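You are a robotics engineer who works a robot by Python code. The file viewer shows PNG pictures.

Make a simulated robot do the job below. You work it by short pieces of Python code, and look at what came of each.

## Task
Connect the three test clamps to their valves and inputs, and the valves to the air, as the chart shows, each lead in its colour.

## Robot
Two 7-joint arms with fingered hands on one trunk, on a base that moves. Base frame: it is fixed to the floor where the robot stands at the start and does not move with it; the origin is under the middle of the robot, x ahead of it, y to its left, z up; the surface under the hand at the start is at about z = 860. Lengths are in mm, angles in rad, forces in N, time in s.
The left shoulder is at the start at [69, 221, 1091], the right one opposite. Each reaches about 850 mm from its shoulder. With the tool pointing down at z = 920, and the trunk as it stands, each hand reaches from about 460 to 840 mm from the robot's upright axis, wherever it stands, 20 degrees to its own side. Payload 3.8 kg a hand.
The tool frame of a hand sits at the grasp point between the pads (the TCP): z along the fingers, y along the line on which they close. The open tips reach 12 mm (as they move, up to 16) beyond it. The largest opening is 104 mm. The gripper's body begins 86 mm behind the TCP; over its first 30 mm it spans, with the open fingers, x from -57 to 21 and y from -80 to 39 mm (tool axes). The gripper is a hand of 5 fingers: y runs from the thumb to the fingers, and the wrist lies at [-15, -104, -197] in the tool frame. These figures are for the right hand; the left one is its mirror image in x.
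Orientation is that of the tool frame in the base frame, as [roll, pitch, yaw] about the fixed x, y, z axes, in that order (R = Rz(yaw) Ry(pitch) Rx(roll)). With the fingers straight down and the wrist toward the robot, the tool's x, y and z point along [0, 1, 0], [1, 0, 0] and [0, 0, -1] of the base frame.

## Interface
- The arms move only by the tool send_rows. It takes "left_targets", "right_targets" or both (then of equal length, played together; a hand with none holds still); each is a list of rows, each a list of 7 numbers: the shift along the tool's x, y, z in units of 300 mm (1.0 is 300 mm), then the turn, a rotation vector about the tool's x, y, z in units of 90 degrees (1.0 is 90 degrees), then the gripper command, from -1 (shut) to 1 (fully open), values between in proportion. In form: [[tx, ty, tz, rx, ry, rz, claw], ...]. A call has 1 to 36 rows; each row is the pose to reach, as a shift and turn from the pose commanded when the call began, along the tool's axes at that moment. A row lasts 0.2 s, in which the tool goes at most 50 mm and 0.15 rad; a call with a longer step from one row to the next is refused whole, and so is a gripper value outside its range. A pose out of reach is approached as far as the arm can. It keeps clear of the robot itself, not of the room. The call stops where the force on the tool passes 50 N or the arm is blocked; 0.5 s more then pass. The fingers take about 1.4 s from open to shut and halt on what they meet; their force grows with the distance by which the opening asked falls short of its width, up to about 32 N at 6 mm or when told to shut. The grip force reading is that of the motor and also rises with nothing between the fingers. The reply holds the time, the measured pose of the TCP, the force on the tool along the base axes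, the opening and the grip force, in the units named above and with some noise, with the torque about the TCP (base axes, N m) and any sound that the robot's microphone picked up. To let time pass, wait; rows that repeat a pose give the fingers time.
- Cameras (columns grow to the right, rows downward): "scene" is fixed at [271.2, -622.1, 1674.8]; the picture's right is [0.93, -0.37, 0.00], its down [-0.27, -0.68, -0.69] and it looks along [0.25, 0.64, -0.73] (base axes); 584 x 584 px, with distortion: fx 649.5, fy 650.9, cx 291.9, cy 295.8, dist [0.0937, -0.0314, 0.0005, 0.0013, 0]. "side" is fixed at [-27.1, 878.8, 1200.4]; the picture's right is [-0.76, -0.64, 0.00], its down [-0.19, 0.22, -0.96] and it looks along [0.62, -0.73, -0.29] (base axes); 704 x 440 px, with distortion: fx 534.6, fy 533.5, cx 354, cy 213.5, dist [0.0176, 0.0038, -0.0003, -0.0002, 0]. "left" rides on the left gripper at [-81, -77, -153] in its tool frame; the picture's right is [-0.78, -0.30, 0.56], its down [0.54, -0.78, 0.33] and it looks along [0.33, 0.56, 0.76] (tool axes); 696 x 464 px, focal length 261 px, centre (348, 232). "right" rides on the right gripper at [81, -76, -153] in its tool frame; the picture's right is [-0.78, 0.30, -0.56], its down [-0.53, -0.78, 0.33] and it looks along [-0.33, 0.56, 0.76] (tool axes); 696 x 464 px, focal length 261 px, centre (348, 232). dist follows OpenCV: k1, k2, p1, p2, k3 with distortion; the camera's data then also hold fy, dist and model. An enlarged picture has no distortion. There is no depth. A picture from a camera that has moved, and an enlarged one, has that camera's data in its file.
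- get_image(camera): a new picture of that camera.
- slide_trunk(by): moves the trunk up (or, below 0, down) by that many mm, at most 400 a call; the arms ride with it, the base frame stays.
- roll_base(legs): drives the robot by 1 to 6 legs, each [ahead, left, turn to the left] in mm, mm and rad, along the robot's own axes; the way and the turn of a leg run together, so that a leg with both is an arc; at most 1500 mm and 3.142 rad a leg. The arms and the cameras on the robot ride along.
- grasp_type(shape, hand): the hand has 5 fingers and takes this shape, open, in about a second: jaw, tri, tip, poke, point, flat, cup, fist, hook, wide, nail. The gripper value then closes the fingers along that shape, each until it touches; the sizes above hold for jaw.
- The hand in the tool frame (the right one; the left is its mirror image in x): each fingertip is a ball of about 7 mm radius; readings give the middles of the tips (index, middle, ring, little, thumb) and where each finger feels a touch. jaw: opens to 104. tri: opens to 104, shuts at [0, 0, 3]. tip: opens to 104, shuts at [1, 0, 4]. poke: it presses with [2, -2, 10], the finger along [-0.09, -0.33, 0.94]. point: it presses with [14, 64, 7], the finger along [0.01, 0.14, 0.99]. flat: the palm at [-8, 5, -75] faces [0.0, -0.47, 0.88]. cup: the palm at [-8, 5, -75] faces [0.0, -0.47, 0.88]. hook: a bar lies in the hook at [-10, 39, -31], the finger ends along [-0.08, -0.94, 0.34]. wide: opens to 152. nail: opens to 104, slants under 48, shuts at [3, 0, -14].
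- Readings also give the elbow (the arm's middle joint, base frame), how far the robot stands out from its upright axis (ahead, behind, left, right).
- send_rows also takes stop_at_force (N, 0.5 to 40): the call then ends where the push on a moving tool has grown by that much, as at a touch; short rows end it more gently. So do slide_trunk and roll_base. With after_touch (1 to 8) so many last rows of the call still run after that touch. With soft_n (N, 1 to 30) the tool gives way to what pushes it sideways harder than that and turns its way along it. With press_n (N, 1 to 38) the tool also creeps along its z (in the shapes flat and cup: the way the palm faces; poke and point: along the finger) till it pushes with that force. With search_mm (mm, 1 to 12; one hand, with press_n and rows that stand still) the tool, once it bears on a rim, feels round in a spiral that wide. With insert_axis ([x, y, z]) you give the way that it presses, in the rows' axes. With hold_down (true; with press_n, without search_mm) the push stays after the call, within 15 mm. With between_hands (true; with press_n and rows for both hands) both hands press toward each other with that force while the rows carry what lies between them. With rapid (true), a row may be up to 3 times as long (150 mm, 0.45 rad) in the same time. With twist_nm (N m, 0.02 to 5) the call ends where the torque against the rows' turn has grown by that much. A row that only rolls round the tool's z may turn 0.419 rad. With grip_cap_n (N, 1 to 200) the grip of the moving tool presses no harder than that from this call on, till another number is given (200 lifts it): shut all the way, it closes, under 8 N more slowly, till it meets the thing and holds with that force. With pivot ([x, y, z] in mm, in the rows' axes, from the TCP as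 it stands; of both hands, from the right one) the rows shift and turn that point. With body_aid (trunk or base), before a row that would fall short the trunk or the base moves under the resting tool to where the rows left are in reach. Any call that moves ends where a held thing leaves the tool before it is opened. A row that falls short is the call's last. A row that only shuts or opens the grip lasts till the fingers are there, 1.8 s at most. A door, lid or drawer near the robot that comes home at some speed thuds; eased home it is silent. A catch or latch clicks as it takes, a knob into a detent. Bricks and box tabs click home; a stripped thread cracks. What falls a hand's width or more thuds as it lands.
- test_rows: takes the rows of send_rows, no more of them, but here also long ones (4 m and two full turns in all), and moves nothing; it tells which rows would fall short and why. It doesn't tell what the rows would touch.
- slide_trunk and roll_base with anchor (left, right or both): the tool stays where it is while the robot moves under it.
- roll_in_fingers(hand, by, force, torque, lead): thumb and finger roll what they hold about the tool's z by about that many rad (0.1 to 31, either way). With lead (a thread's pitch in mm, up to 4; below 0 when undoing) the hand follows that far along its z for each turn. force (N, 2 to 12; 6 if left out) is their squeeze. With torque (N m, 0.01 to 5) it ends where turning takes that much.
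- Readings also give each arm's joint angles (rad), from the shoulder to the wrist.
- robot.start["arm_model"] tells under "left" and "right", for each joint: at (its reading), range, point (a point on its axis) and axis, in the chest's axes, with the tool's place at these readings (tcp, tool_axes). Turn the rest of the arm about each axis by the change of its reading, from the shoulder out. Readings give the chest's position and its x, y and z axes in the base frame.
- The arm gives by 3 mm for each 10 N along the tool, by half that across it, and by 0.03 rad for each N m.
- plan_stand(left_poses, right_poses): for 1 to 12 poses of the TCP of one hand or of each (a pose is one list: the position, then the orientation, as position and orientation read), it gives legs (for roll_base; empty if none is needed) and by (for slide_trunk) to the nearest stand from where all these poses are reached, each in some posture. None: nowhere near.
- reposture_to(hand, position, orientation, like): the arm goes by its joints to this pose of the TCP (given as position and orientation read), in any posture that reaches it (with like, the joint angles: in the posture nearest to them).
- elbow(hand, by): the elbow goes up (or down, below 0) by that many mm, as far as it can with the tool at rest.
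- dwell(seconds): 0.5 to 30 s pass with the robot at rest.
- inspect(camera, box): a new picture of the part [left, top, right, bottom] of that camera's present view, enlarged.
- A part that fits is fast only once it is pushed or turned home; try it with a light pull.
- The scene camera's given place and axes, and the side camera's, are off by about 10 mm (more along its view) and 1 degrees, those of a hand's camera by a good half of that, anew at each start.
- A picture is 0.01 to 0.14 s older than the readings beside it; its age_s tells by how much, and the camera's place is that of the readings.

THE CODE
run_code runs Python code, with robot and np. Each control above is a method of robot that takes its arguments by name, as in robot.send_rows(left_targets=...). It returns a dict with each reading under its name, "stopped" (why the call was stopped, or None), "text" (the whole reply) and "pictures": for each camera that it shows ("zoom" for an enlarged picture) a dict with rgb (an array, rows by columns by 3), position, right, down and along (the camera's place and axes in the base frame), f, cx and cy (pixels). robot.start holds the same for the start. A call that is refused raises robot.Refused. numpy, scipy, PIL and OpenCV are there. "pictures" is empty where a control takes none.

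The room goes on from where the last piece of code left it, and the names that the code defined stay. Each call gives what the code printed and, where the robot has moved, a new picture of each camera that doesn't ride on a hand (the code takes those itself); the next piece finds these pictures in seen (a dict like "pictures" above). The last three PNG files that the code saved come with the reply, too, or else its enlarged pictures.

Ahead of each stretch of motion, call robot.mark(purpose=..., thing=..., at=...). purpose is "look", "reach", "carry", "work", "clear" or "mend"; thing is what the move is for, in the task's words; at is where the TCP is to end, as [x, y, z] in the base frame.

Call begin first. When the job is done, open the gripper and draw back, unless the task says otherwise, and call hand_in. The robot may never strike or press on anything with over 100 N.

Request:
begin()

```text
The code runs in /workdir/runs/start0.
time: 0.0
left_position: [570.5, 174.7, 1205.6]
left_orientation: [-3.14, -0.001, 1.575]
left_ft_force: [0.5, 0.6, 0.2]
left_ft_torque: [0.01, 0.0, 0.03]
left_width: 103.4
left_grip_force: 0.1
left_shape: jaw
left_fingertips: [[-6.2, 58.5, 2.6], [10.6, 58.9, 4.7], [27.9, 59.7, 0.0], [42.5, 57.4, -18.8], [-0.1, -58.9, 2.2]]
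left_joint angles: [2.002, 0.572, -0.901, 1.433, 1.138, -1.92, 0.663]
left_elbow: [316.1, 362.7, 1164.3]
right_position: [602.1, -221.4, 1086.2]
right_orientation: [-3.139, 0.002, 1.571]
right_ft_force: [0.5, -0.6, -1.3]
right_ft_torque: [0.0, 0.03, -0.02]
right_width: 103.5
right_grip_force: 0.1
right_shape: jaw
right_fingertips: [[6.1, 58.2, 3.0], [-10.9, 58.9, 4.4], [-27.7, 58.8, 0.3], [-43.1, 57.3, -19.2], [-0.2, -59.0, 2.1]]
right_joint angles: [1.894, 0.86, -1.164, 1.627, -1.906, 1.58, -2.447]
right_elbow: [278.9, -424.1, 1127.5]
trunk travel left (down, up): [-175.0, 281.0]
robot x, y, heading: [0.1, 1.4, 0.003]
stands out: [678.0, 316.0, 440.0, 501.0]
chest position: [29.9, 0.3, 1098.7]
chest axes: [[0.9785, 0.0, -0.2062], [0.0, 1.0, 0.0], [0.2062, 0.0, 0.9785]]
at 0 s; pictures: scene, side
```

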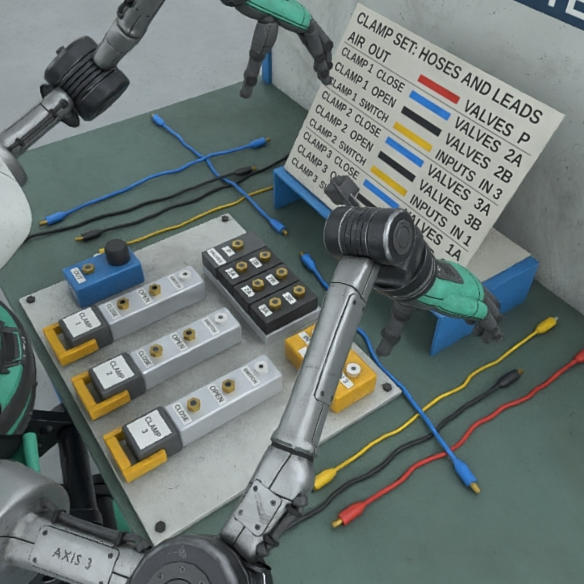

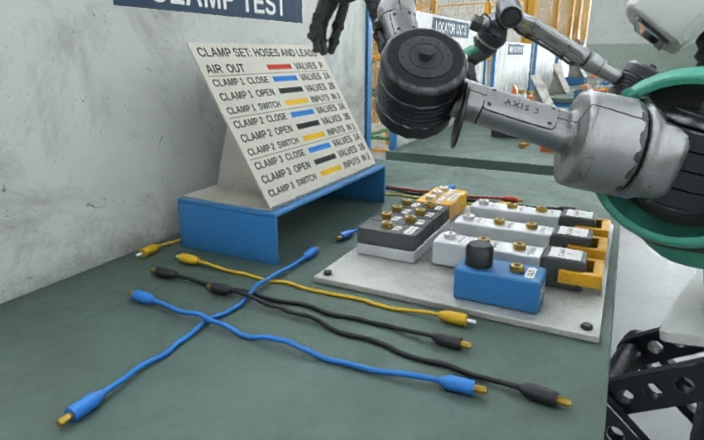

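```python
import numpy as np, cv2
from PIL import Image
print(robot.start.keys())
for k,v in robot.start['pictures'].items():
    print(k,{a:(b if a!='rgb' else b.shape) for a,b in v.items()})
L=robot.get_image(camera='left'); R=robot.get_image(camera='right')
print(L.keys())
for r,n in((L,'left'),(R,'right')):
    p=r['pictures'][n]
    print({a:(b if a!='rgb' else b.shape) for a,b in p.items()})
    Image.fromarray(p['rgb']).resize((1392,928),Image.LANCZOS).save(n+'.png')
z=robot.inspect(camera='side',box=[180,30,400,230])
print({a:(b if a!='rgb' else b.shape) for a,b in z['pictures']['zoom'].items()})
Image.fromarray(z['pictures']['zoom']['rgb']).save('z.png')
```

```text
dict_keys(['stopped', 'text', 'time', 'left_position', 'left_orientation', 'left_ft_force', 'left_ft_torque', 'left_width', 'left_grip_force', 'left_shape', 'left_fingertips', 'left_joint angles', 'left_elbow', 'right_position', 'right_orientation', 'right_ft_force', 'right_ft_torque', 'right_width', 'right_grip_force', 'right_shape', 'right_fingertips', 'right_joint angles', 'right_elbow', 'trunk travel left (down, up)', 'robot x, y, heading', 'stands out', 'chest position', 'chest axes', 'pictures', 'arm_model'])
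scene {'position': array([ 271.2, -622.1, 1674.8]), 'right': array([ 0.9292, -0.3695,  0.    ]), 'down': array([-0.2689, -0.6762, -0.6859]), 'along': array([ 0.2535,  0.6373, -0.7277]), 'f': 649.5, 'cx': 291.9, 'cy': 295.8, 'fy': 650.9, 'dist': array([ 0.0937, -0.0314,  0.0005,  0.0013,  0.    ]), 'model': 'radial', 'age_s': 0.025, 'rgb': (584, 584, 3)}
right {'position': array([ 525.9, -139.3, 1237.7]), 'right': array([ 0.2971, -0.7756,  0.557 ]), 'down': array([-0.7765, -0.5357, -0.3317]), 'along': array([ 0.5556, -0.334 , -0.7614]), 'f': 260.7, 'cx': 348.0, 'cy': 232.0, 'age_s': 0.028, 'rgb': (464, 696, 3)}
left {'position': array([ 494.7,   91.2, 1359.3]), 'right': array([-0.2963, -0.7769, -0.5555]), 'down': array([-0.7767,  0.5345, -0.3334]), 'along': array([ 0.5559,  0.3326, -0.7618]), 'f': 260.7, 'cx': 348.0, 'cy': 232.0, 'age_s': 0.02, 'rgb': (464, 696, 3)}
side {'position': array([ -27.1,  878.8, 1200.4]), 'right': array([-0.7647, -0.6444,  0.    ]), 'down': array([-0.1863,  0.221 , -0.9573]), 'along': array([ 0.6169, -0.732 , -0.2891]), 'f': 534.6, 'cx': 354.0, 'cy': 213.5, 'fy': 533.5, 'dist': array([ 0.0176,  0.0038, -0.0003, -0.0002,  0.    ]), 'model': 'radial', 'age_s': 0.015, 'rgb': (440, 704, 3)}
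dict_keys(['stopped', 'text', 'taken', 'pictures'])
{'position': array([ 494.7,   91.2, 1359.3]), 'right': array([-0.2963, -0.7769, -0.5555]), 'down': array([-0.7767,  0.5345, -0.3334]), 'along': array([ 0.5559,  0.3326, -0.7618]), 'f': 260.7, 'cx': 348.0, 'cy': 232.0, 'age_s': 0.02, 'rgb': (464, 696, 3)}
{'position': array([ 525.9, -139.3, 1237.7]), 'right': array([ 0.2971, -0.7756,  0.557 ]), 'down': array([-0.7765, -0.5357, -0.3317]), 'along': array([ 0.5556, -0.334 , -0.7614]), 'f': 260.7, 'cx': 348.0, 'cy': 232.0, 'age_s': 0.028, 'rgb': (464, 696, 3)}
{'position': array([ -27.1,  878.8, 1200.4]), 'right': array([-0.7647, -0.6444,  0.    ]), 'down': array([-0.1863,  0.221 , -0.9573]), 'along': array([ 0.6169, -0.732 , -0.2891]), 'f': 1180.8, 'cx': 492.9, 'cy': 405.0, 'age_s': 0.015, 'rgb': (442, 704, 3)}
at 0 s; pictures: left.png, right.png, z.png
```

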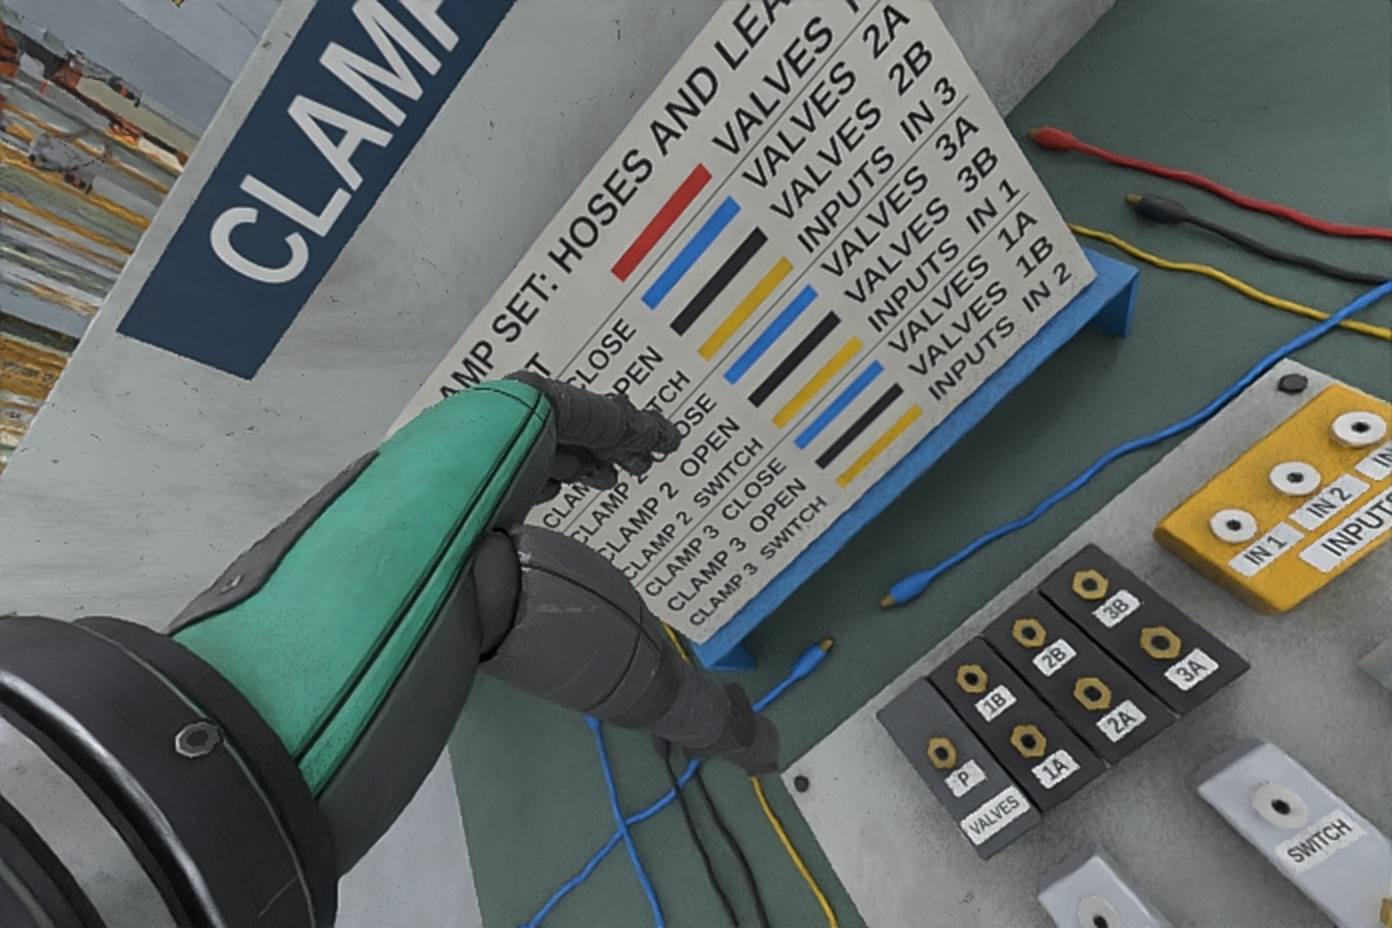

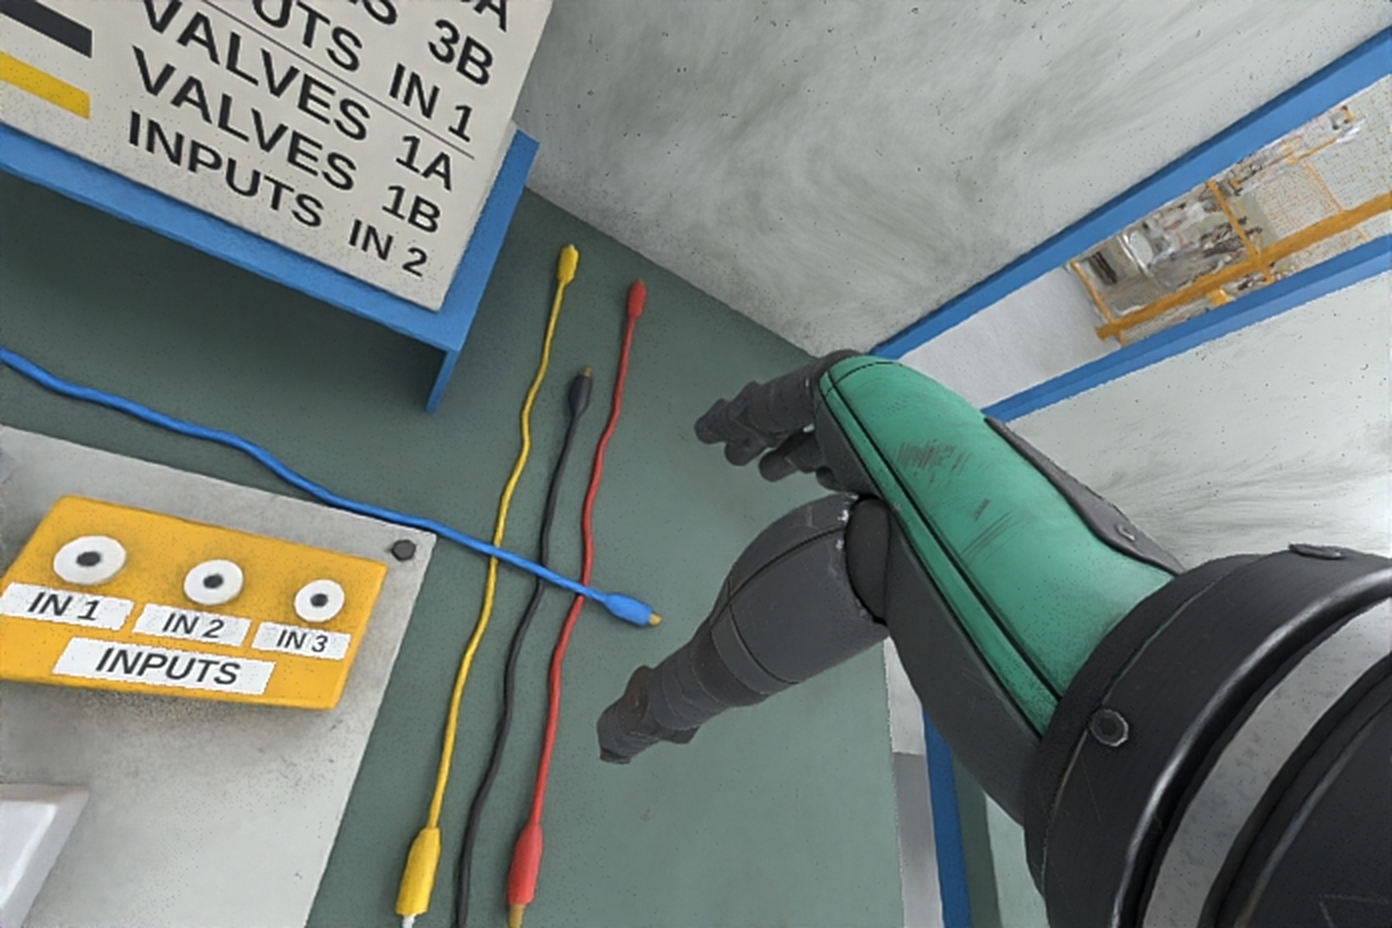

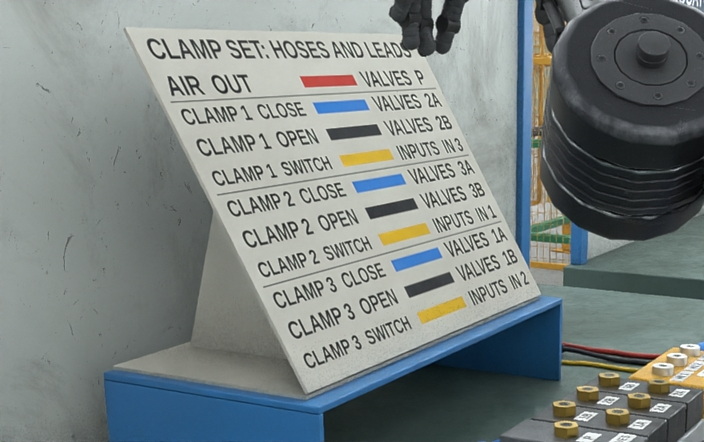

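```python
import pickle
P={}
def zoom(cam,box,name):
    z=robot.inspect(camera=cam,box=box)['pictures']['zoom']
    P[name]=z
    Image.fromarray(z['rgb']).save(name+'.png')
    print(name,z['rgb'].shape,z['f'],z['cx'],z['cy'])
    return z
P['L0']=L['pictures']['left'];P['R0']=R['pictures']['right'];P['scene0']=robot.start['pictures']['scene'];P['side0']=robot.start['pictures']['side']
zoom('scene',[10,100,310,300],'sc_a')
zoom('scene',[20,200,320,500],'sc_b')
zoom('scene',[284,240,584,540],'sc_c')
```

```text
sc_a (584, 584, 3) 1281.5 548.2 479.1
sc_b (584, 584, 3) 1276.3 527.7 187.3
sc_c (584, 584, 3) 1280.1 17.3 109.6
at 0 s; pictures: sc_a.png, sc_b.png, sc_c.png
```

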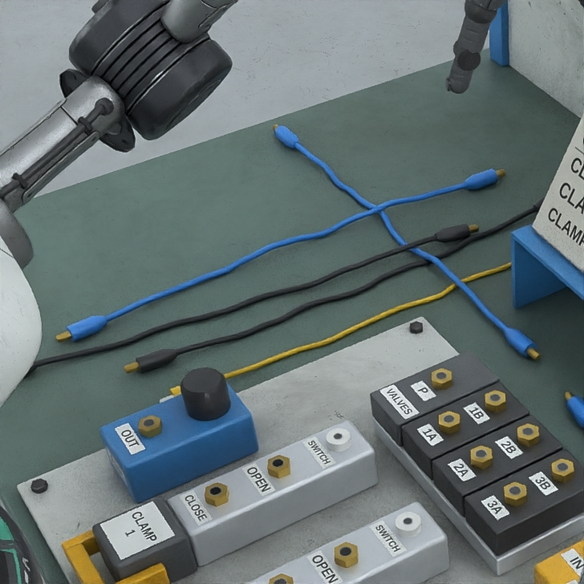

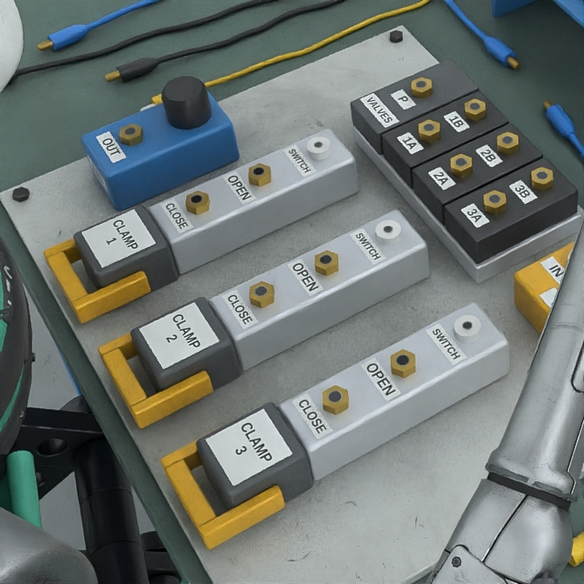

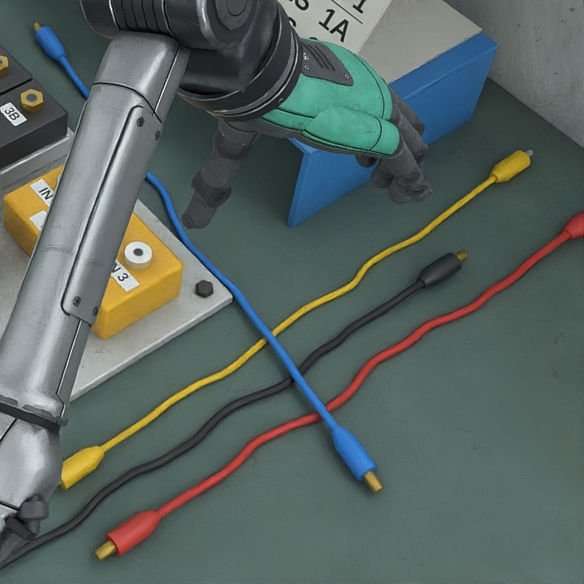

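```python
zoom('side',[100,190,400,340],'sd_a')
zoom('side',[330,160,630,345],'sd_b')
zoom('side',[400,290,600,420],'sd_c')
```

```text
sd_a (442, 704, 3) 1259.4 595.6 99.3
sd_b (442, 704, 3) 1259.8 56.5 128.7
sd_c (442, 704, 3) 1815.8 -142.1 -259.5
at 0 s; pictures: sd_a.png, sd_b.png, sd_c.png
```

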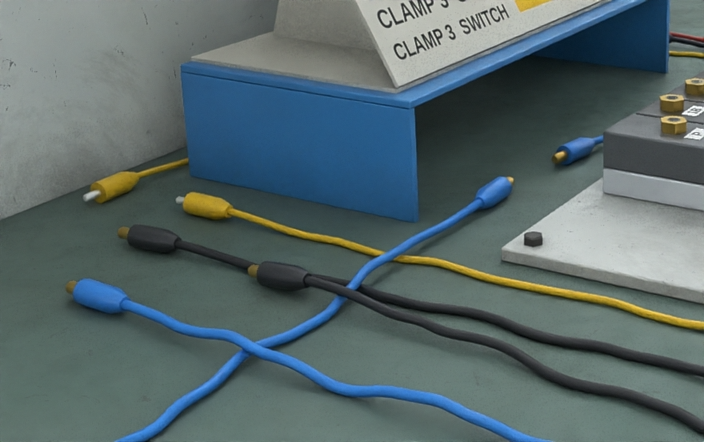

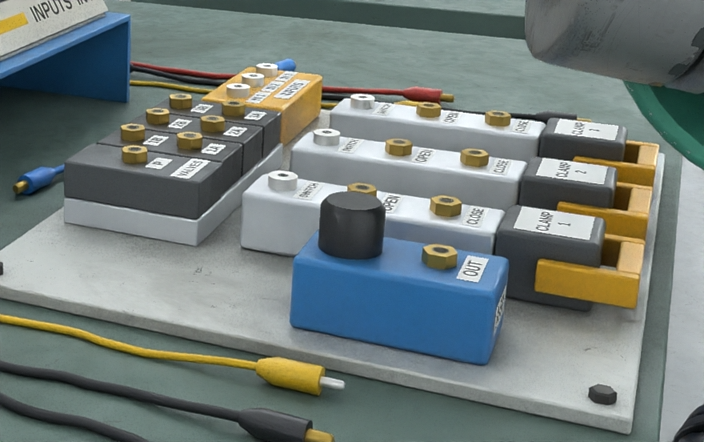

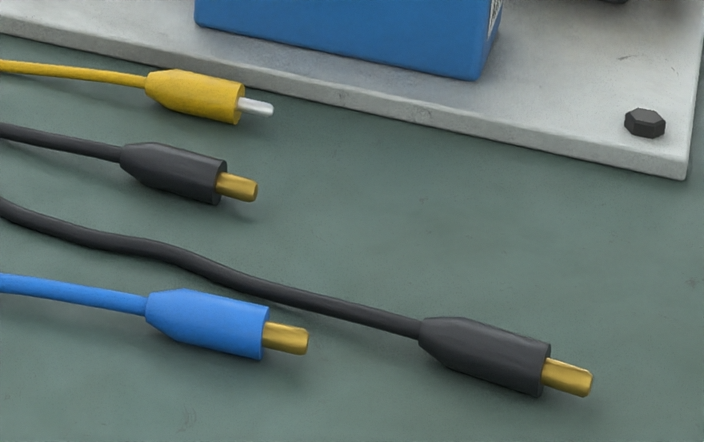

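```python
from scipy.spatial.transform import Rotation as Rot
from scipy.optimize import least_squares
def ray(p,uv):
    u,v=uv
    if 'dist' in p and p.get('dist') is not None:
        K=np.array([[p['f'],0,p['cx']],[0,p.get('fy',p['f']),p['cy']],[0,0,1]])
        x,y=cv2.undistortPoints(np.array([[[u,v]]],float),K,np.array(p['dist']))[0,0]
    else:
        x=(u-p['cx'])/p['f'];y=(v-p['cy'])/p['f']
    d=p['right']*x+p['down']*y+p['along']
    return np.array(p['position'],float),d/np.linalg.norm(d)
def proj(p,X):
    X=np.atleast_2d(X)-p['position']
    c=np.stack([X@p['right'],X@p['down'],X@p['along']],1)
    if 'dist' in p and p.get('dist') is not None:
        K=np.array([[p['f'],0,p['cx']],[0,p.get('fy',p['f']),p['cy']],[0,0,1]])
        return cv2.projectPoints(c.reshape(-1,1,3),np.zeros(3),np.zeros(3),K,np.array(p['dist']))[0].reshape(-1,2)
    return np.stack([p['cx']+p['f']*c[:,0]/c[:,2],p['cy']+p['f']*c[:,1]/c[:,2]],1)
def onz(p,uv,z):
    o,d=ray(p,uv);return o+d*(z-o[2])/d[2]
def tri(rs):
    A=np.zeros((3,3));b=np.zeros(3)
    for o,d in rs:
        M=np.eye(3)-np.outer(d,d);A+=M;b+=M@o
    X=np.linalg.solve(A,b)
    return X,[float(np.linalg.norm(np.cross(X-o,d))) for o,d in rs]
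np.set_printoptions(precision=1,suppress=True,linewidth=160)
sc={'OUT':(130,131),'C1C':(197,199),'C1O':(259,172),'C1S':(318,145),'C2C':(261,291),'C2O':(326,260),'C2S':(388,229),'C3C':(335,397),'C3O':(402,360),'C3S':(467,325),'P':(422,84),'1A':(430,127),'1B':(475,106),'2A':(461,162),'2B':(508,139),'3A':(494,199),'3B':(542,175),'b1':(396,34),'b2':(20,192)}
sd={'OUT':(439,250),'C1C':(446,200),'C1O':(362,187),'C1S':(283,175),'C2C':(475,152),'C2O':(398,142),'C2S':(326,132),'C3C':(498,113),'C3O':(428,105),'C3S':(363,96),'P':(134,149),'1A':(190,135),'1B':(133,127),'2A':(213,119),'2B':(158,112),'3A':(234,104),'3B':(181,97),'b2':(603,389)}
for k in sd:
    X,e=tri([ray(P['sc_b'],sc[k]),ray(P['sd_b'],sd[k])]);print(k,X,np.round(e,1))
zoom('left',[420,250,696,464],'l_a')
zoom('left',[560,160,696,320],'l_b')
zoom('right',[0,220,240,380],'r_a')
```

```text
OUT [242.6 219.2 923.4] [2.7 2.7]
C1C [279.3 124.8 919.1] [2.7 2.7]
C1O [333.1 136.  919. ] [2.5 2.5]
C1S [386.6 148.3 919.1] [2.5 2.5]
C2C [305.4  13.3 918.9] [2.1 2.1]
C2O [359.6  25.1 918.4] [1.8 1.8]
C2S [413.4  37.3 918.8] [2.1 2.1]
C3C [331.9 -99.  918.5] [1.5 1.5]
C3O [385.7 -86.1 918.3] [1.4 1.4]
C3S [439.3 -74.8 919.3] [1.9 1.9]
P [490.  181.5 925.1] [2.5 2.5]
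1A [478.8 127.3 925.3] [2.9 2.9]
1B [523.4 138.  925.2] [2.5 2.5]
2A [489.6  79.5 924.8] [2.6 2.6]
2B [534.9  90.  924.7] [2.9 2.9]
3A [500.6  31.3 924.4] [2.3 2.3]
3B [546.   41.3 924.6] [2.5 2.5]
b2 [140.4 233.4 875. ] [2.6 2.6]
l_a (464, 696, 3) 565.2 -58.5 -39.0
l_b (464, 696, 3) 755.9 -313.2 208.8
r_a (464, 696, 3) 755.9 1009.2 34.8
at 0 s; pictures: l_a.png, l_b.png, r_a.png
```

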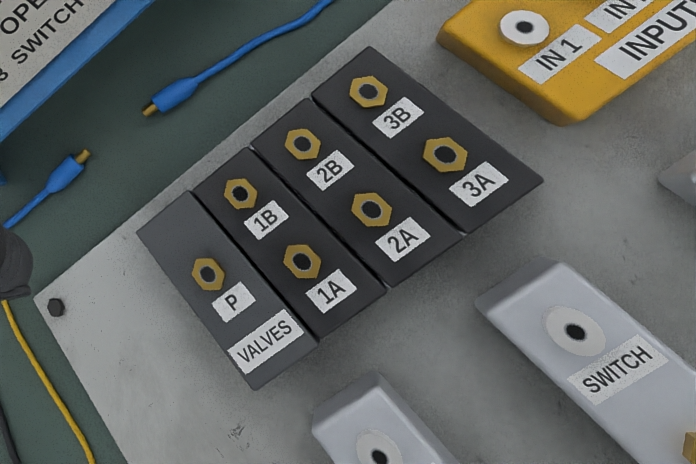

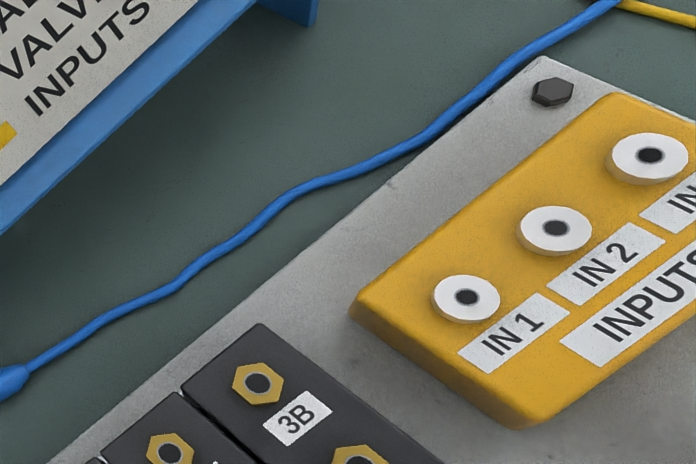

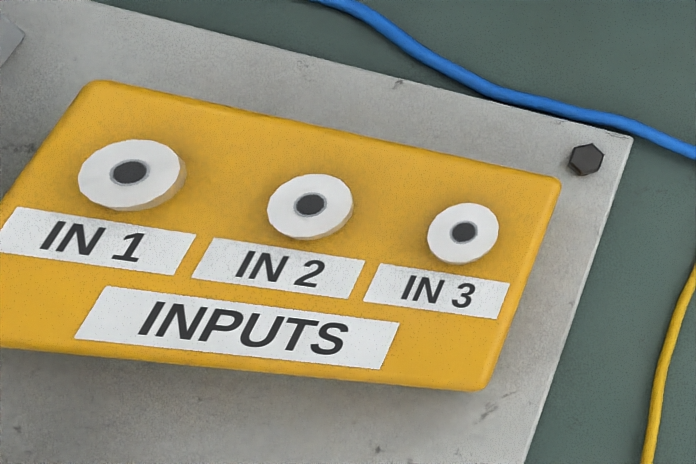

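```python
import json,time
print(json.dumps(robot.start['arm_model'],default=lambda o:o.tolist()))
print([m for m in dir(robot) if not m.startswith('_')])
import os; print(os.cpu_count())
```

```text
{"left": {"at": [2.00172, 0.57229, -0.90042, 1.43239, 1.13708, -1.92004, 0.66323], "range": [[-1.15192, 2.96706], [-0.40143, 2.56563], [-2.56563, 2.56563], [0.03491, 2.51327], [-2.86234, 2.86234], [-2.00713, 2.00713], [-3.00197, 3.00197]], "point": [[39.6, 152.1, 0.2], [39.6, 221.1, 0.2], [106.5, 268.6, 31.0], [266.3, 359.8, 124.8], [312.3, 317.7, 214.2], [363.6, 188.9, 388.9], [405.0, 188.9, 352.7]], "axis": [[0.0, -1.0, 0.0], [-0.4181, 0.0, 0.9084], [-0.7637, -0.5415, -0.3515], [0.6332, -0.5224, -0.5711], [-0.2298, 0.5777, -0.7832], [-0.4045, -0.7887, -0.463], [-0.7531, 0.0, 0.6579]], "slides": [false, false, false, false, false, false, false], "tcp": [506.3, 173.8, 217.4], "tool_axes": [[-0.0007, 1.0, -0.0008], [0.9787, 0.0009, 0.2055], [0.2055, -0.0007, -0.9787]]}, "right": {"at": [1.89403, 0.8608, -1.16396, 1.62734, -1.90642, 1.57935, -2.44608], "range": [[-1.15192, 2.96706], [-0.40143, 2.56563], [-2.56563, 2.56563], [0.03491, 2.51327], [-2.86234, 2.86234], [-2.00713, 2.00713], [-3.00197, 3.00197]], "point": [[39.6, -152.1, 0.2], [39.6, -221.1, 0.2], [93.7, -287.5, 18.4], [235.9, -424.8, 78.4], [307.4, -379.0, 146.8], [418.6, -236.2, 277.0], [460.0, -236.2, 240.8]], "axis": [[0.0, -1.0, 0.0], [0.3179, 0.0, -0.9481], [0.618, -0.7584, 0.2072], [-0.5765, -0.258, 0.7753], [0.4987, 0.6405, 0.584], [-0.4213, 0.7679, -0.4825], [0.7532, 0.0, -0.6577]], "slides": [false, false, false, false, false, false, false], "tcp": [561.4, -221.2, 105.5], "tool_axes": [[0.0002, 1.0, 0.0002], [0.9786, -0.0002, 0.2057], [0.2057, 0.0001, -0.9786]]}}
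['Refused', 'start']
2
at 0 s; pictures: none, as the robot has not moved
```

```python
zoom('right',[200,40,380,200],'r_b')
zoom('left',[200,280,440,464],'l_c')
zoom('side',[110,210,230,290],'sd_d')
```

```text
r_b (464, 696, 3) 755.9 516.2 556.8
l_c (464, 696, 3) 657.3 418.6 -121.0
sd_d (442, 704, 3) 2948.2 1363.5 19.0
at 0 s; pictures: r_b.png, l_c.png, sd_d.png
```

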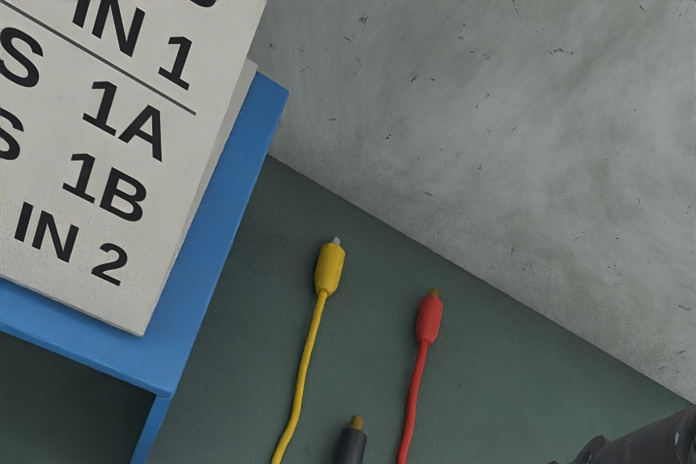

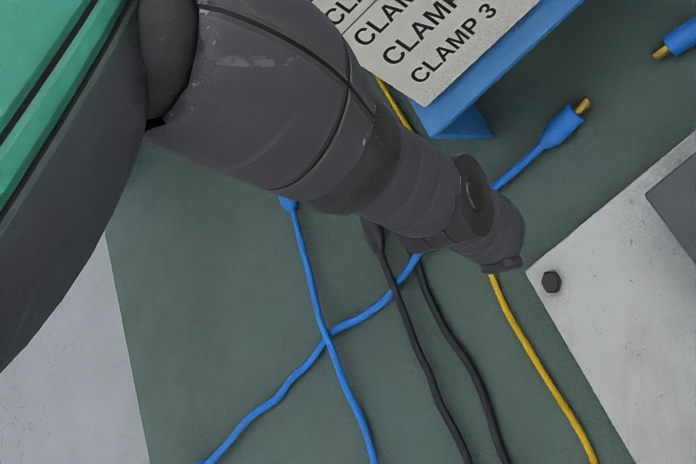

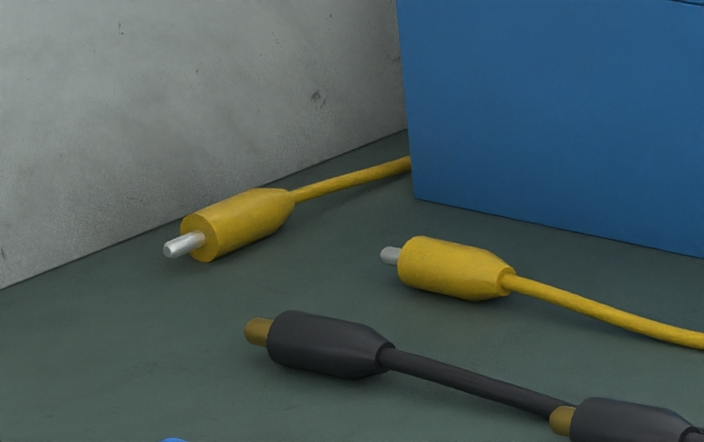

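```python
S={}
for k in sd:
    if k[0]!='b': S[k]=tri([ray(P['sc_b'],sc[k]),ray(P['sd_b'],sd[k])])[0]
for k,a,b in (('IN1',(466,297),(129,172)),('IN2',(555,228),(310,205)),('IN3',(650,155),(464,231))):
    X,e=tri([ray(P['l_b'],a),ray(P['r_a'],b)]);print(k,X,e);S[k]=X
base={'scene':P['scene0'],'side':P['side0'],'left':P['L0'],'right':P['R0']}
def zoom_at(cam,pb,X,half=None):
    uv=proj(pb,X)[0];H,W=pb['rgb'].shape[:2]
    hw=W/12;hh=H/12
    if not(0<=uv[0]<W and 0<=uv[1]<H): return None
    u=np.clip(uv[0],hw,W-hw);v=np.clip(uv[1],hh,H-hh)
    return robot.inspect(camera=cam,box=[float(u-hw),float(v-hh),float(u+hw),float(v+hh)])['pictures']['zoom']
ZZ={}
for cam in base:
    for k,X in S.items():
        z=zoom_at(cam,base[cam],X)
        if z is not None: ZZ[cam,k]=z
def crop(z,c,h,s=1):
    M=np.array([[s,0,h*s-c[0]*s],[0,s,h*s-c[1]*s]],float)
    return cv2.warpAffine(z['rgb'],M,(int(2*h*s),int(2*h*s)),flags=cv2.INTER_CUBIC)
def montage(ims,n,name):
    h,w=ims[0].shape[:2];r=(len(ims)+n-1)//n
    M=np.zeros((r*h,n*w,3),np.uint8)
    for i,im in enumerate(ims): M[i//n*h:i//n*h+h,i%n*w:i%n*w+w]=im
    Image.fromarray(M).save(name)
ims=[]
for (cam,k),z in ZZ.items():
    im=crop(z,proj(z,S[k])[0],70).copy();cv2.putText(im,cam[:2]+k,(2,12),0,0.45,(255,0,255),1);ims.append(im)
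montage(ims,9,'m.png')
```

```text
IN1 [543. -38. 923.] [2.4435248568886525, 2.443524856888709]
IN2 [552.9 -77.9 923.6] [2.3820639465226074, 2.3820639465227837]
IN3 [ 562.8 -117.5  925.5] [1.971840424211392, 1.9718404242115035]
at 0 s; pictures: m.png
```

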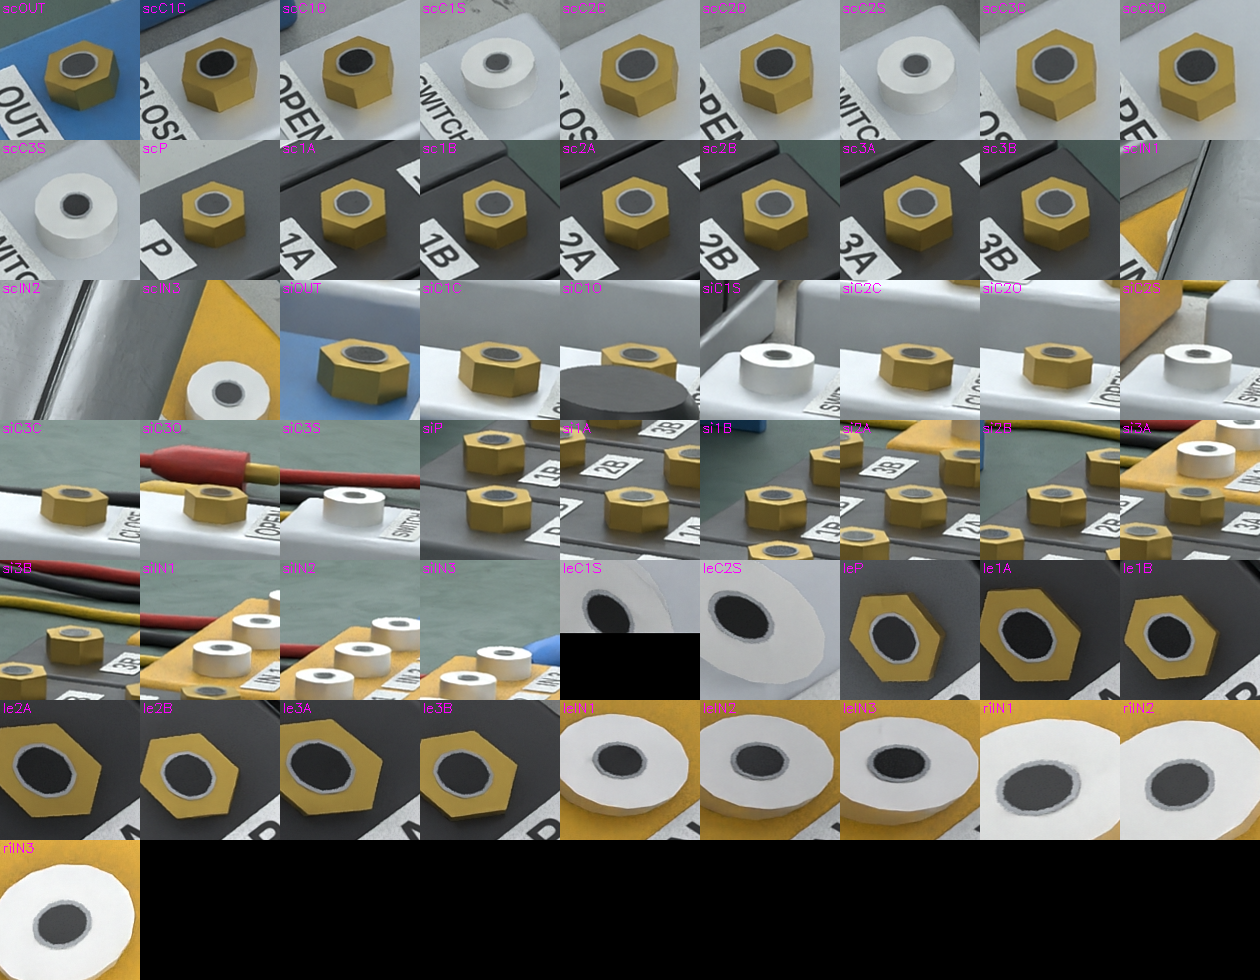

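```python
keys=list(ZZ.keys())
man=[(79,63),(215,63),(355,62),(497,62),(636,63),(774,63),(915,64),(1053,64),(1193,64),
(76,204),(213,203),(353,203),(494,203),(634,203),(774,203),(915,203),(1055,203),None,
None,(227,392),(363,353),(498,354),(637,355),(774,354),(915,353),(1056,353),(1196,353),
(74,492),(214,492),(353,494),(498,495),(635,496),(775,495),(915,494),(1055,493),(1193,492),
(74,633),(221,647),(362,650),(503,653),None,(741,617),(894,638),(1028,635),(1166,637),
(44,769),(188,774),(321,766),(463,775),(620,760),(760,761),(899,763),(1038,788),(1180,785),(62,924)]
OBS=[];ims=[]
for i,(key,m) in enumerate(zip(keys,man)):
    if m is None: continue
    z=ZZ[key];c=proj(z,S[key[1]])[0]+np.array([m[0]-(i%9)*140-70,m[1]-(i//9)*140-70])
    im=cv2.GaussianBlur(z['rgb'],(3,3),0)
    mask=np.zeros((im.shape[0]+2,im.shape[1]+2),np.uint8)
    cv2.floodFill(im.copy(),mask,(int(round(c[0])),int(round(c[1]))),0,(22,)*3,(22,)*3,4|cv2.FLOODFILL_FIXED_RANGE|cv2.FLOODFILL_MASK_ONLY|(1<<8))
    ys,xs=np.nonzero(mask[1:-1,1:-1]);c2=np.array([xs.mean(),ys.mean()])
    if np.linalg.norm(c2-c)<2.5:c=c2
    else: print('kept manual',key,c2-c)
    OBS.append((key[0],key[1],{a:b for a,b in z.items() if a!='rgb'},c+0.0))
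# more tie points: plug tips and bolts
guess={'b1':onz(P['sc_b'],(396,34),875),'b2':np.array([140.4,233.4,875]),'b3':onz(P['sc_c'],(204,287),875),'b4':onz(P['scene0'],(160,526),875)}
pl={'bA_n':('sc_a',(58,337)),'bA_f':('sc_a',(504,173)),'bB_l':('sc_a',(276,127)),'bB_r':('sc_a',(537,357)),'k1_f':('sc_a',(478,227)),'k2_n':('sc_a',(125,368)),
'bC_l':('sc_c',(37,24)),'bC_r':('sc_c',(377,489)),'yR_f':('sc_c',(531,152)),'kR_f':('sc_c',(467,254)),'r_n':('sc_c',(97,555))}
for k,(n,uv) in pl.items(): guess[k]=onz(P[n],uv,868)
guess['k1_n']=onz(P['sd_c'],(592,385),868);guess['yL_n']=onz(P['sd_c'],(272,110),868)
guess['k2_f']=onz(P['sd_d'],(248,330),868);guess['yL_f']=onz(P['sd_d'],(383,255),868);guess['yW_l']=onz(P['sd_d'],(168,250),868)
guess['r_f']=onz(P['r_b'],(434,290),868);guess['yR_n']=onz(P['R0'],(203,465),868);guess['kR_n']=onz(P['sd_b'],(590,120),868)
for k,v in guess.items():print(k,v)
Z2={}
for cam in base:
    for k,X in guess.items():
        z=zoom_at(cam,base[cam],X)
        if z is not None and (X-z['position'])@z['along']>0: Z2[cam,k]=z
ims=[]
for (cam,k),z in Z2.items():
    im=crop(z,proj(z,guess[k])[0],90).copy();cv2.putText(im,cam[:2]+k,(2,12),0,0.45,(255,0,255),1);ims.append(im)
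montage(ims,8,'m.png');print(len(ims))
```

```text
kept manual ('scene', 'C3O') [2.6 1.8]
kept manual ('scene', '3A') [ 2.2 -1.2]
kept manual ('side', 'C1S') [3.5 0.4]
kept manual ('side', 'C3O') [2.7 0.2]
kept manual ('left', '1B') [ 3.  -0.3]
b1 [506.6 315.7 875. ]
b2 [140.4 233.4 875. ]
b3 [ 613.1 -146.1  875. ]
b4 [ 249.3 -228.7  875. ]
bA_n [181.9 434.8 868. ]
bA_f [680.  539.1 868. ]
bB_l [465.7 726.8 868. ]
bB_r [601.3 236.6 868. ]
k1_f [619.  453.9 868. ]
k2_n [234.9 365.5 868. ]
bC_l [609.4 178.8 868. ]
bC_r [ 648.1 -333.5  868. ]
yR_f [ 935.1 -120.4  868. ]
kR_f [ 822. -190.  868.]
r_n [ 453.  -305.7  868. ]
k1_n [100.6 395.7 868. ]
yL_n [250.8 305.9 868. ]
k2_f [728.4 482.7 868. ]
yL_f [751.2 424.4 868. ]
yW_l [805.8 464.9 868. ]
r_f [ 944.1 -171.1  868. ]
yR_n [ 443.8 -242.4  868. ]
kR_n [ 319.3 -305.4  868. ]
62
at 0 s; pictures: m.png
```

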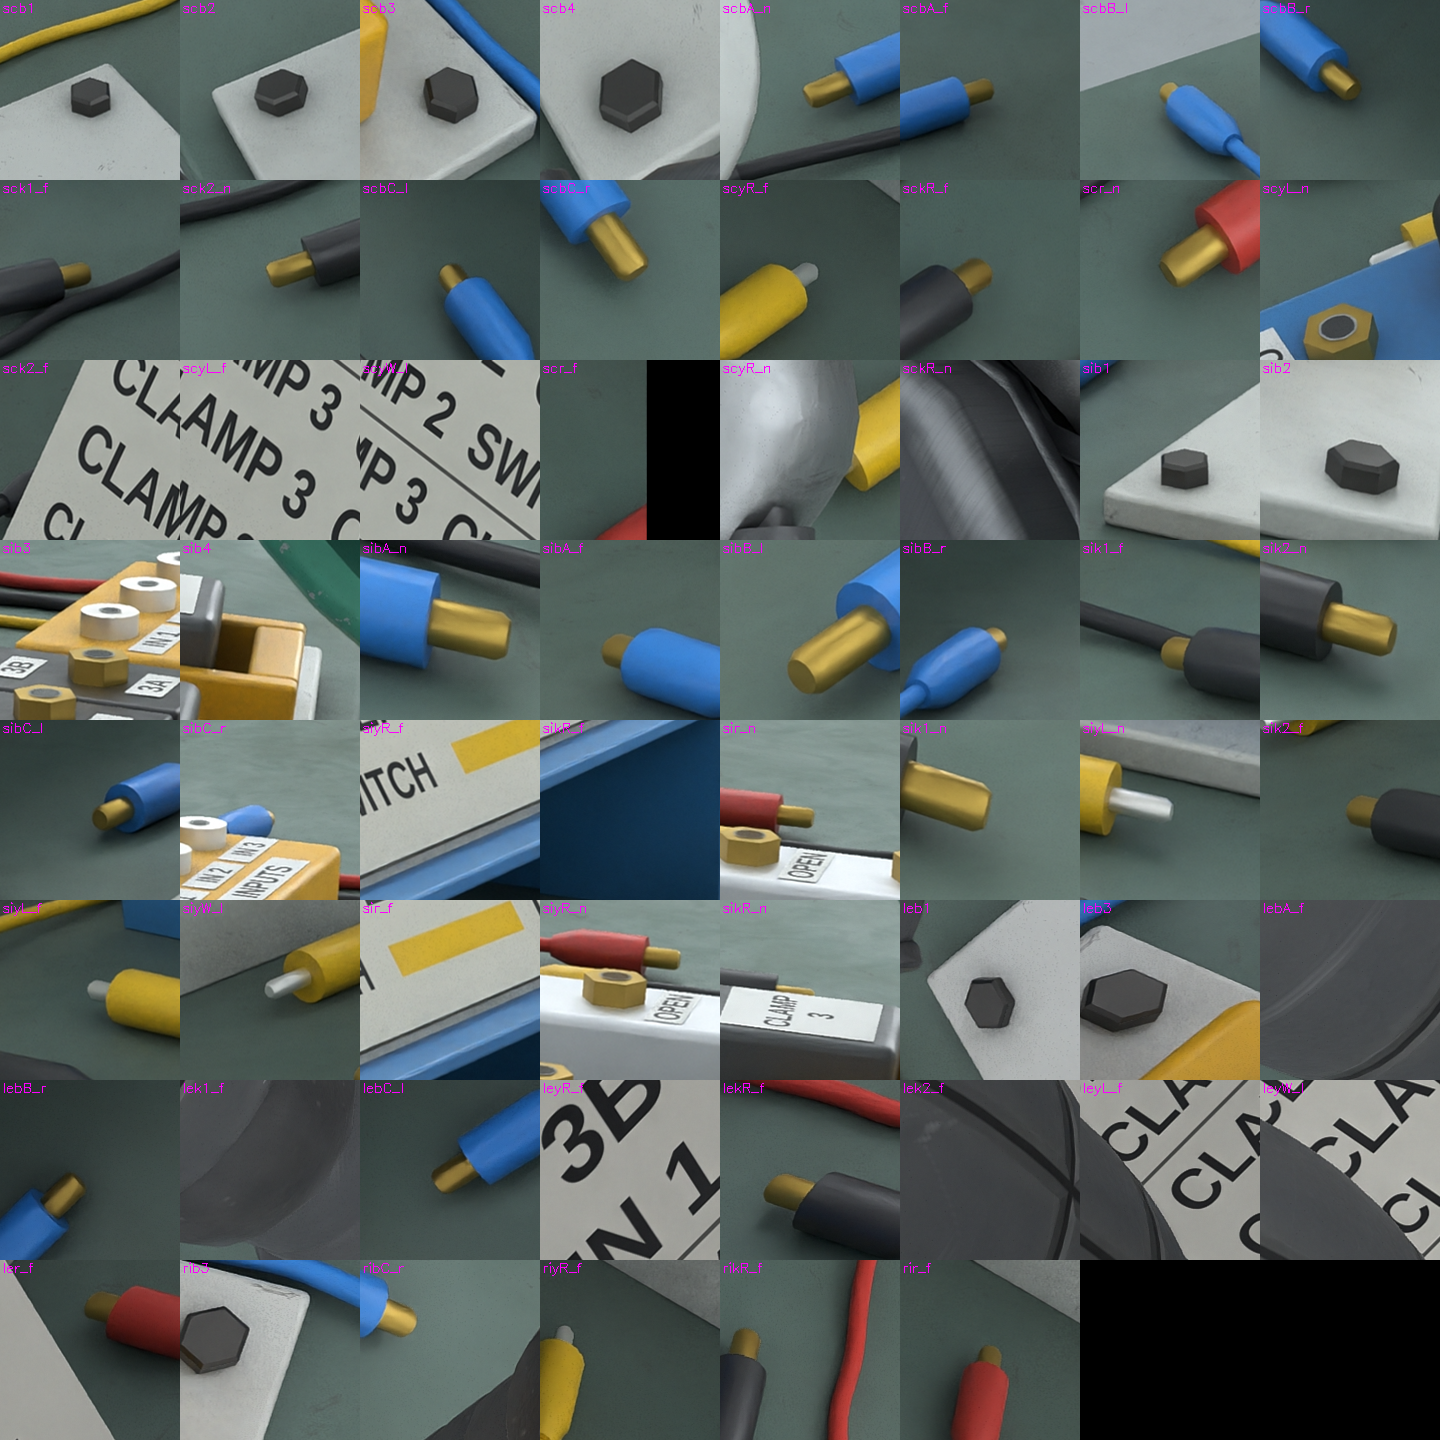

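```python
k2=list(Z2.keys())
m2={('scene','b1'):(90,90),('scene','b2'):(281,86),('scene','b3'):(452,89),('scene','b4'):(632,87),('scene','bA_n'):(809,96),('scene','bA_f'):(989,89),('scene','bB_l'):(1167,89),('scene','bB_r'):(1352,91),
('scene','k1_f'):(86,272),('scene','k2_n'):(272,273),('scene','bC_l'):(450,272),('scene','bC_r'):(633,269),('scene','yR_f'):(811,270),('scene','kR_f'):(982,269),('scene','r_n'):(1171,273),
('side','b1'):(1185,457),('side','b2'):(1362,453),('side','bA_n'):(505,638),('side','bA_f'):(612,648),('side','bB_l'):(805,675),('side','bB_r'):(998,636),('side','k1_f'):(1170,651),('side','k2_n'):(1391,638),
('side','bC_l'):(100,818),('side','bC_r'):(271,815),('side','r_n'):(813,817),('side','k1_n'):(986,810),('side','yL_n'):(1170,810),('side','k2_f'):(1355,809),('side','yL_f'):(94,989),('side','yW_l'):(270,991),
('left','b1'):(986,1004),('left','b3'):(1127,992),('left','bB_r'):(75,1185),('left','bC_l'):(439,1181),('left','kR_f'):(772,1188),('left','r_f'):(93,1305),
('right','b3'):(217,1336),('right','bC_r'):(409,1324),('right','yR_f'):(566,1331),('right','kR_f'):(747,1335),('right','r_f'):(990,1351)}
for key,m in m2.items():
    i=k2.index(key);z=Z2[key]
    c=proj(z,guess[key[1]])[0]+np.array([m[0]-(i%8)*180-90,m[1]-(i//8)*180-90])
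    OBS.append((key[0],key[1],{a:b for a,b in z.items() if a!='rgb'},c))
def corr(p,e):
    # e: 6 values: shift (camera axes), rotation (camera axes)
    A=np.stack([p['right'],p['down'],p['along']],1)
    A2=A@Rot.from_rotvec(e[3:]).as_matrix()
    q=dict(p);q['position']=np.array(p['position'])+A@e[:3];q['right'],q['down'],q['along']=A2.T
    return q
cams=['scene','side','left','right']
names=sorted({o[1] for o in OBS});X0={**guess,**S}
grp={}
for n in names:
    grp[n]='cl' if n[0]=='C' else 'in' if n.startswith('IN') else 'v' if n in('P','1A','1B','2A','2B','3A','3B') else 'bolt' if n in('b1','b2','b3','b4') else 'out' if n=='OUT' else 'pl'
G=['cl','in','v','bolt','out','pl']
def res(x):
    E={c:x[6*i:6*i+6] for i,c in enumerate(cams)};gz=dict(zip(G,x[24:30]));X=dict(zip(names,x[30:].reshape(-1,3)))
    r=[]
    for c,n,p,uv in OBS:
        s=2.5 if grp[n]=='pl' else 1.2
        r+=list((proj(corr(p,E[c]),X[n])[0]-uv)/s)
    for c in cams:
        k=1 if c in('scene','side') else .55
        r+=list(E[c]/np.array([6*k,6*k,12*k,.011*k,.011*k,.011*k]))
    for n in names: r.append((X[n][2]-gz[grp[n]])/(1.0 if grp[n]=='pl' else .1))
    return np.array(r)
x0=np.concatenate([np.zeros(24),[919,924,925,875,923,868],np.concatenate([X0[n] for n in names])])
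sol=least_squares(res,x0,x_scale=np.array(([1,1,1,.002,.002,.002]*4)+[1]*(len(x0)-24)),loss='soft_l1')
x=sol.x;E={c:x[6*i:6*i+6] for i,c in enumerate(cams)};W=dict(zip(names,x[30:].reshape(-1,3)))
print(np.sqrt(np.mean(sol.fun**2)),dict(zip(G,x[24:30].round(1))))
for c in cams:print(c,E[c][:3],np.degrees(E[c][3:]).round(2))
for n in names:print(n,W[n])
cov=np.linalg.inv(sol.jac.T@sol.jac);print(np.sqrt(np.diag(cov))[24:36])
```

```text
0.3839154559899358 {'cl': np.float64(920.7), 'in': np.float64(918.7), 'v': np.float64(926.7), 'bolt': np.float64(876.4), 'out': np.float64(924.8), 'pl': np.float64(869.0)}
scene [ 4.3  3.  13.3] [ 0.4 -0.6 -0.6]
side [0.1 0.7 1. ] [ 0.1 -0.2 -0.3]
left [-1.8  0.5  0.8] [-0.5  0.3  0.3]
right [ 0.9  1.2 -3.7] [0.  0.4 0.6]
1A [475.3 134.6 926.7]
1B [519.8 145.8 926.7]
2A [487.1  86.4 926.7]
2B [531.5  97.2 926.7]
3A [498.7  38.1 926.7]
3B [543.3  49.  926.7]
C1C [278.5 127.6 920.7]
C1O [331.5 140.7 920.7]
C1S [385.  153.9 920.7]
C2C [305.7  16.6 920.7]
C2O [358.8  29.6 920.7]
C2S [412.   42.5 920.7]
C3C [332.9 -94.6 920.7]
C3O [385.8 -80.7 920.7]
C3S [439.2 -68.6 920.7]
IN1 [541.6 -36.3 918.7]
IN2 [551.6 -76.9 918.7]
IN3 [ 561.6 -117.5  918.7]
OUT [241.2 220.9 924.8]
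P [485.7 188.2 926.7]
b1 [499.2 320.9 876.4]
b2 [140.4 233.  876.4]
b3 [ 611.5 -136.6  876.4]
b4 [ 252.8 -224.   876.4]
bA_f [669.3 551.1 868.7]
bA_n [174.6 431.5 869.2]
bB_l [451.6 733.6 868.8]
bB_r [594.4 244.3 869.3]
bC_l [602.7 185.9 869. ]
bC_r [ 648.  -321.8  869.6]
k1_f [608.  463.7 867.8]
k1_n [102.7 395.8 869. ]
k2_f [723.1 486.6 869. ]
k2_n [228.7 364.  869.2]
kR_f [ 816.2 -175.5  869. ]
r_f [ 949.  -176.1  869.3]
r_n [ 454.3 -297.9  869.3]
yL_f [746.5 428.7 869. ]
yL_n [252.4 306.7 869. ]
yR_f [ 929.7 -105.5  868.9]
yW_l [799.2 471.1 869. ]
[4.3 4.3 4.3 4.5 4.3 4.6 2.9 2.8 4.3 3.  2.9 4.3]
at 0 s; pictures: none, as the robot has not moved
```

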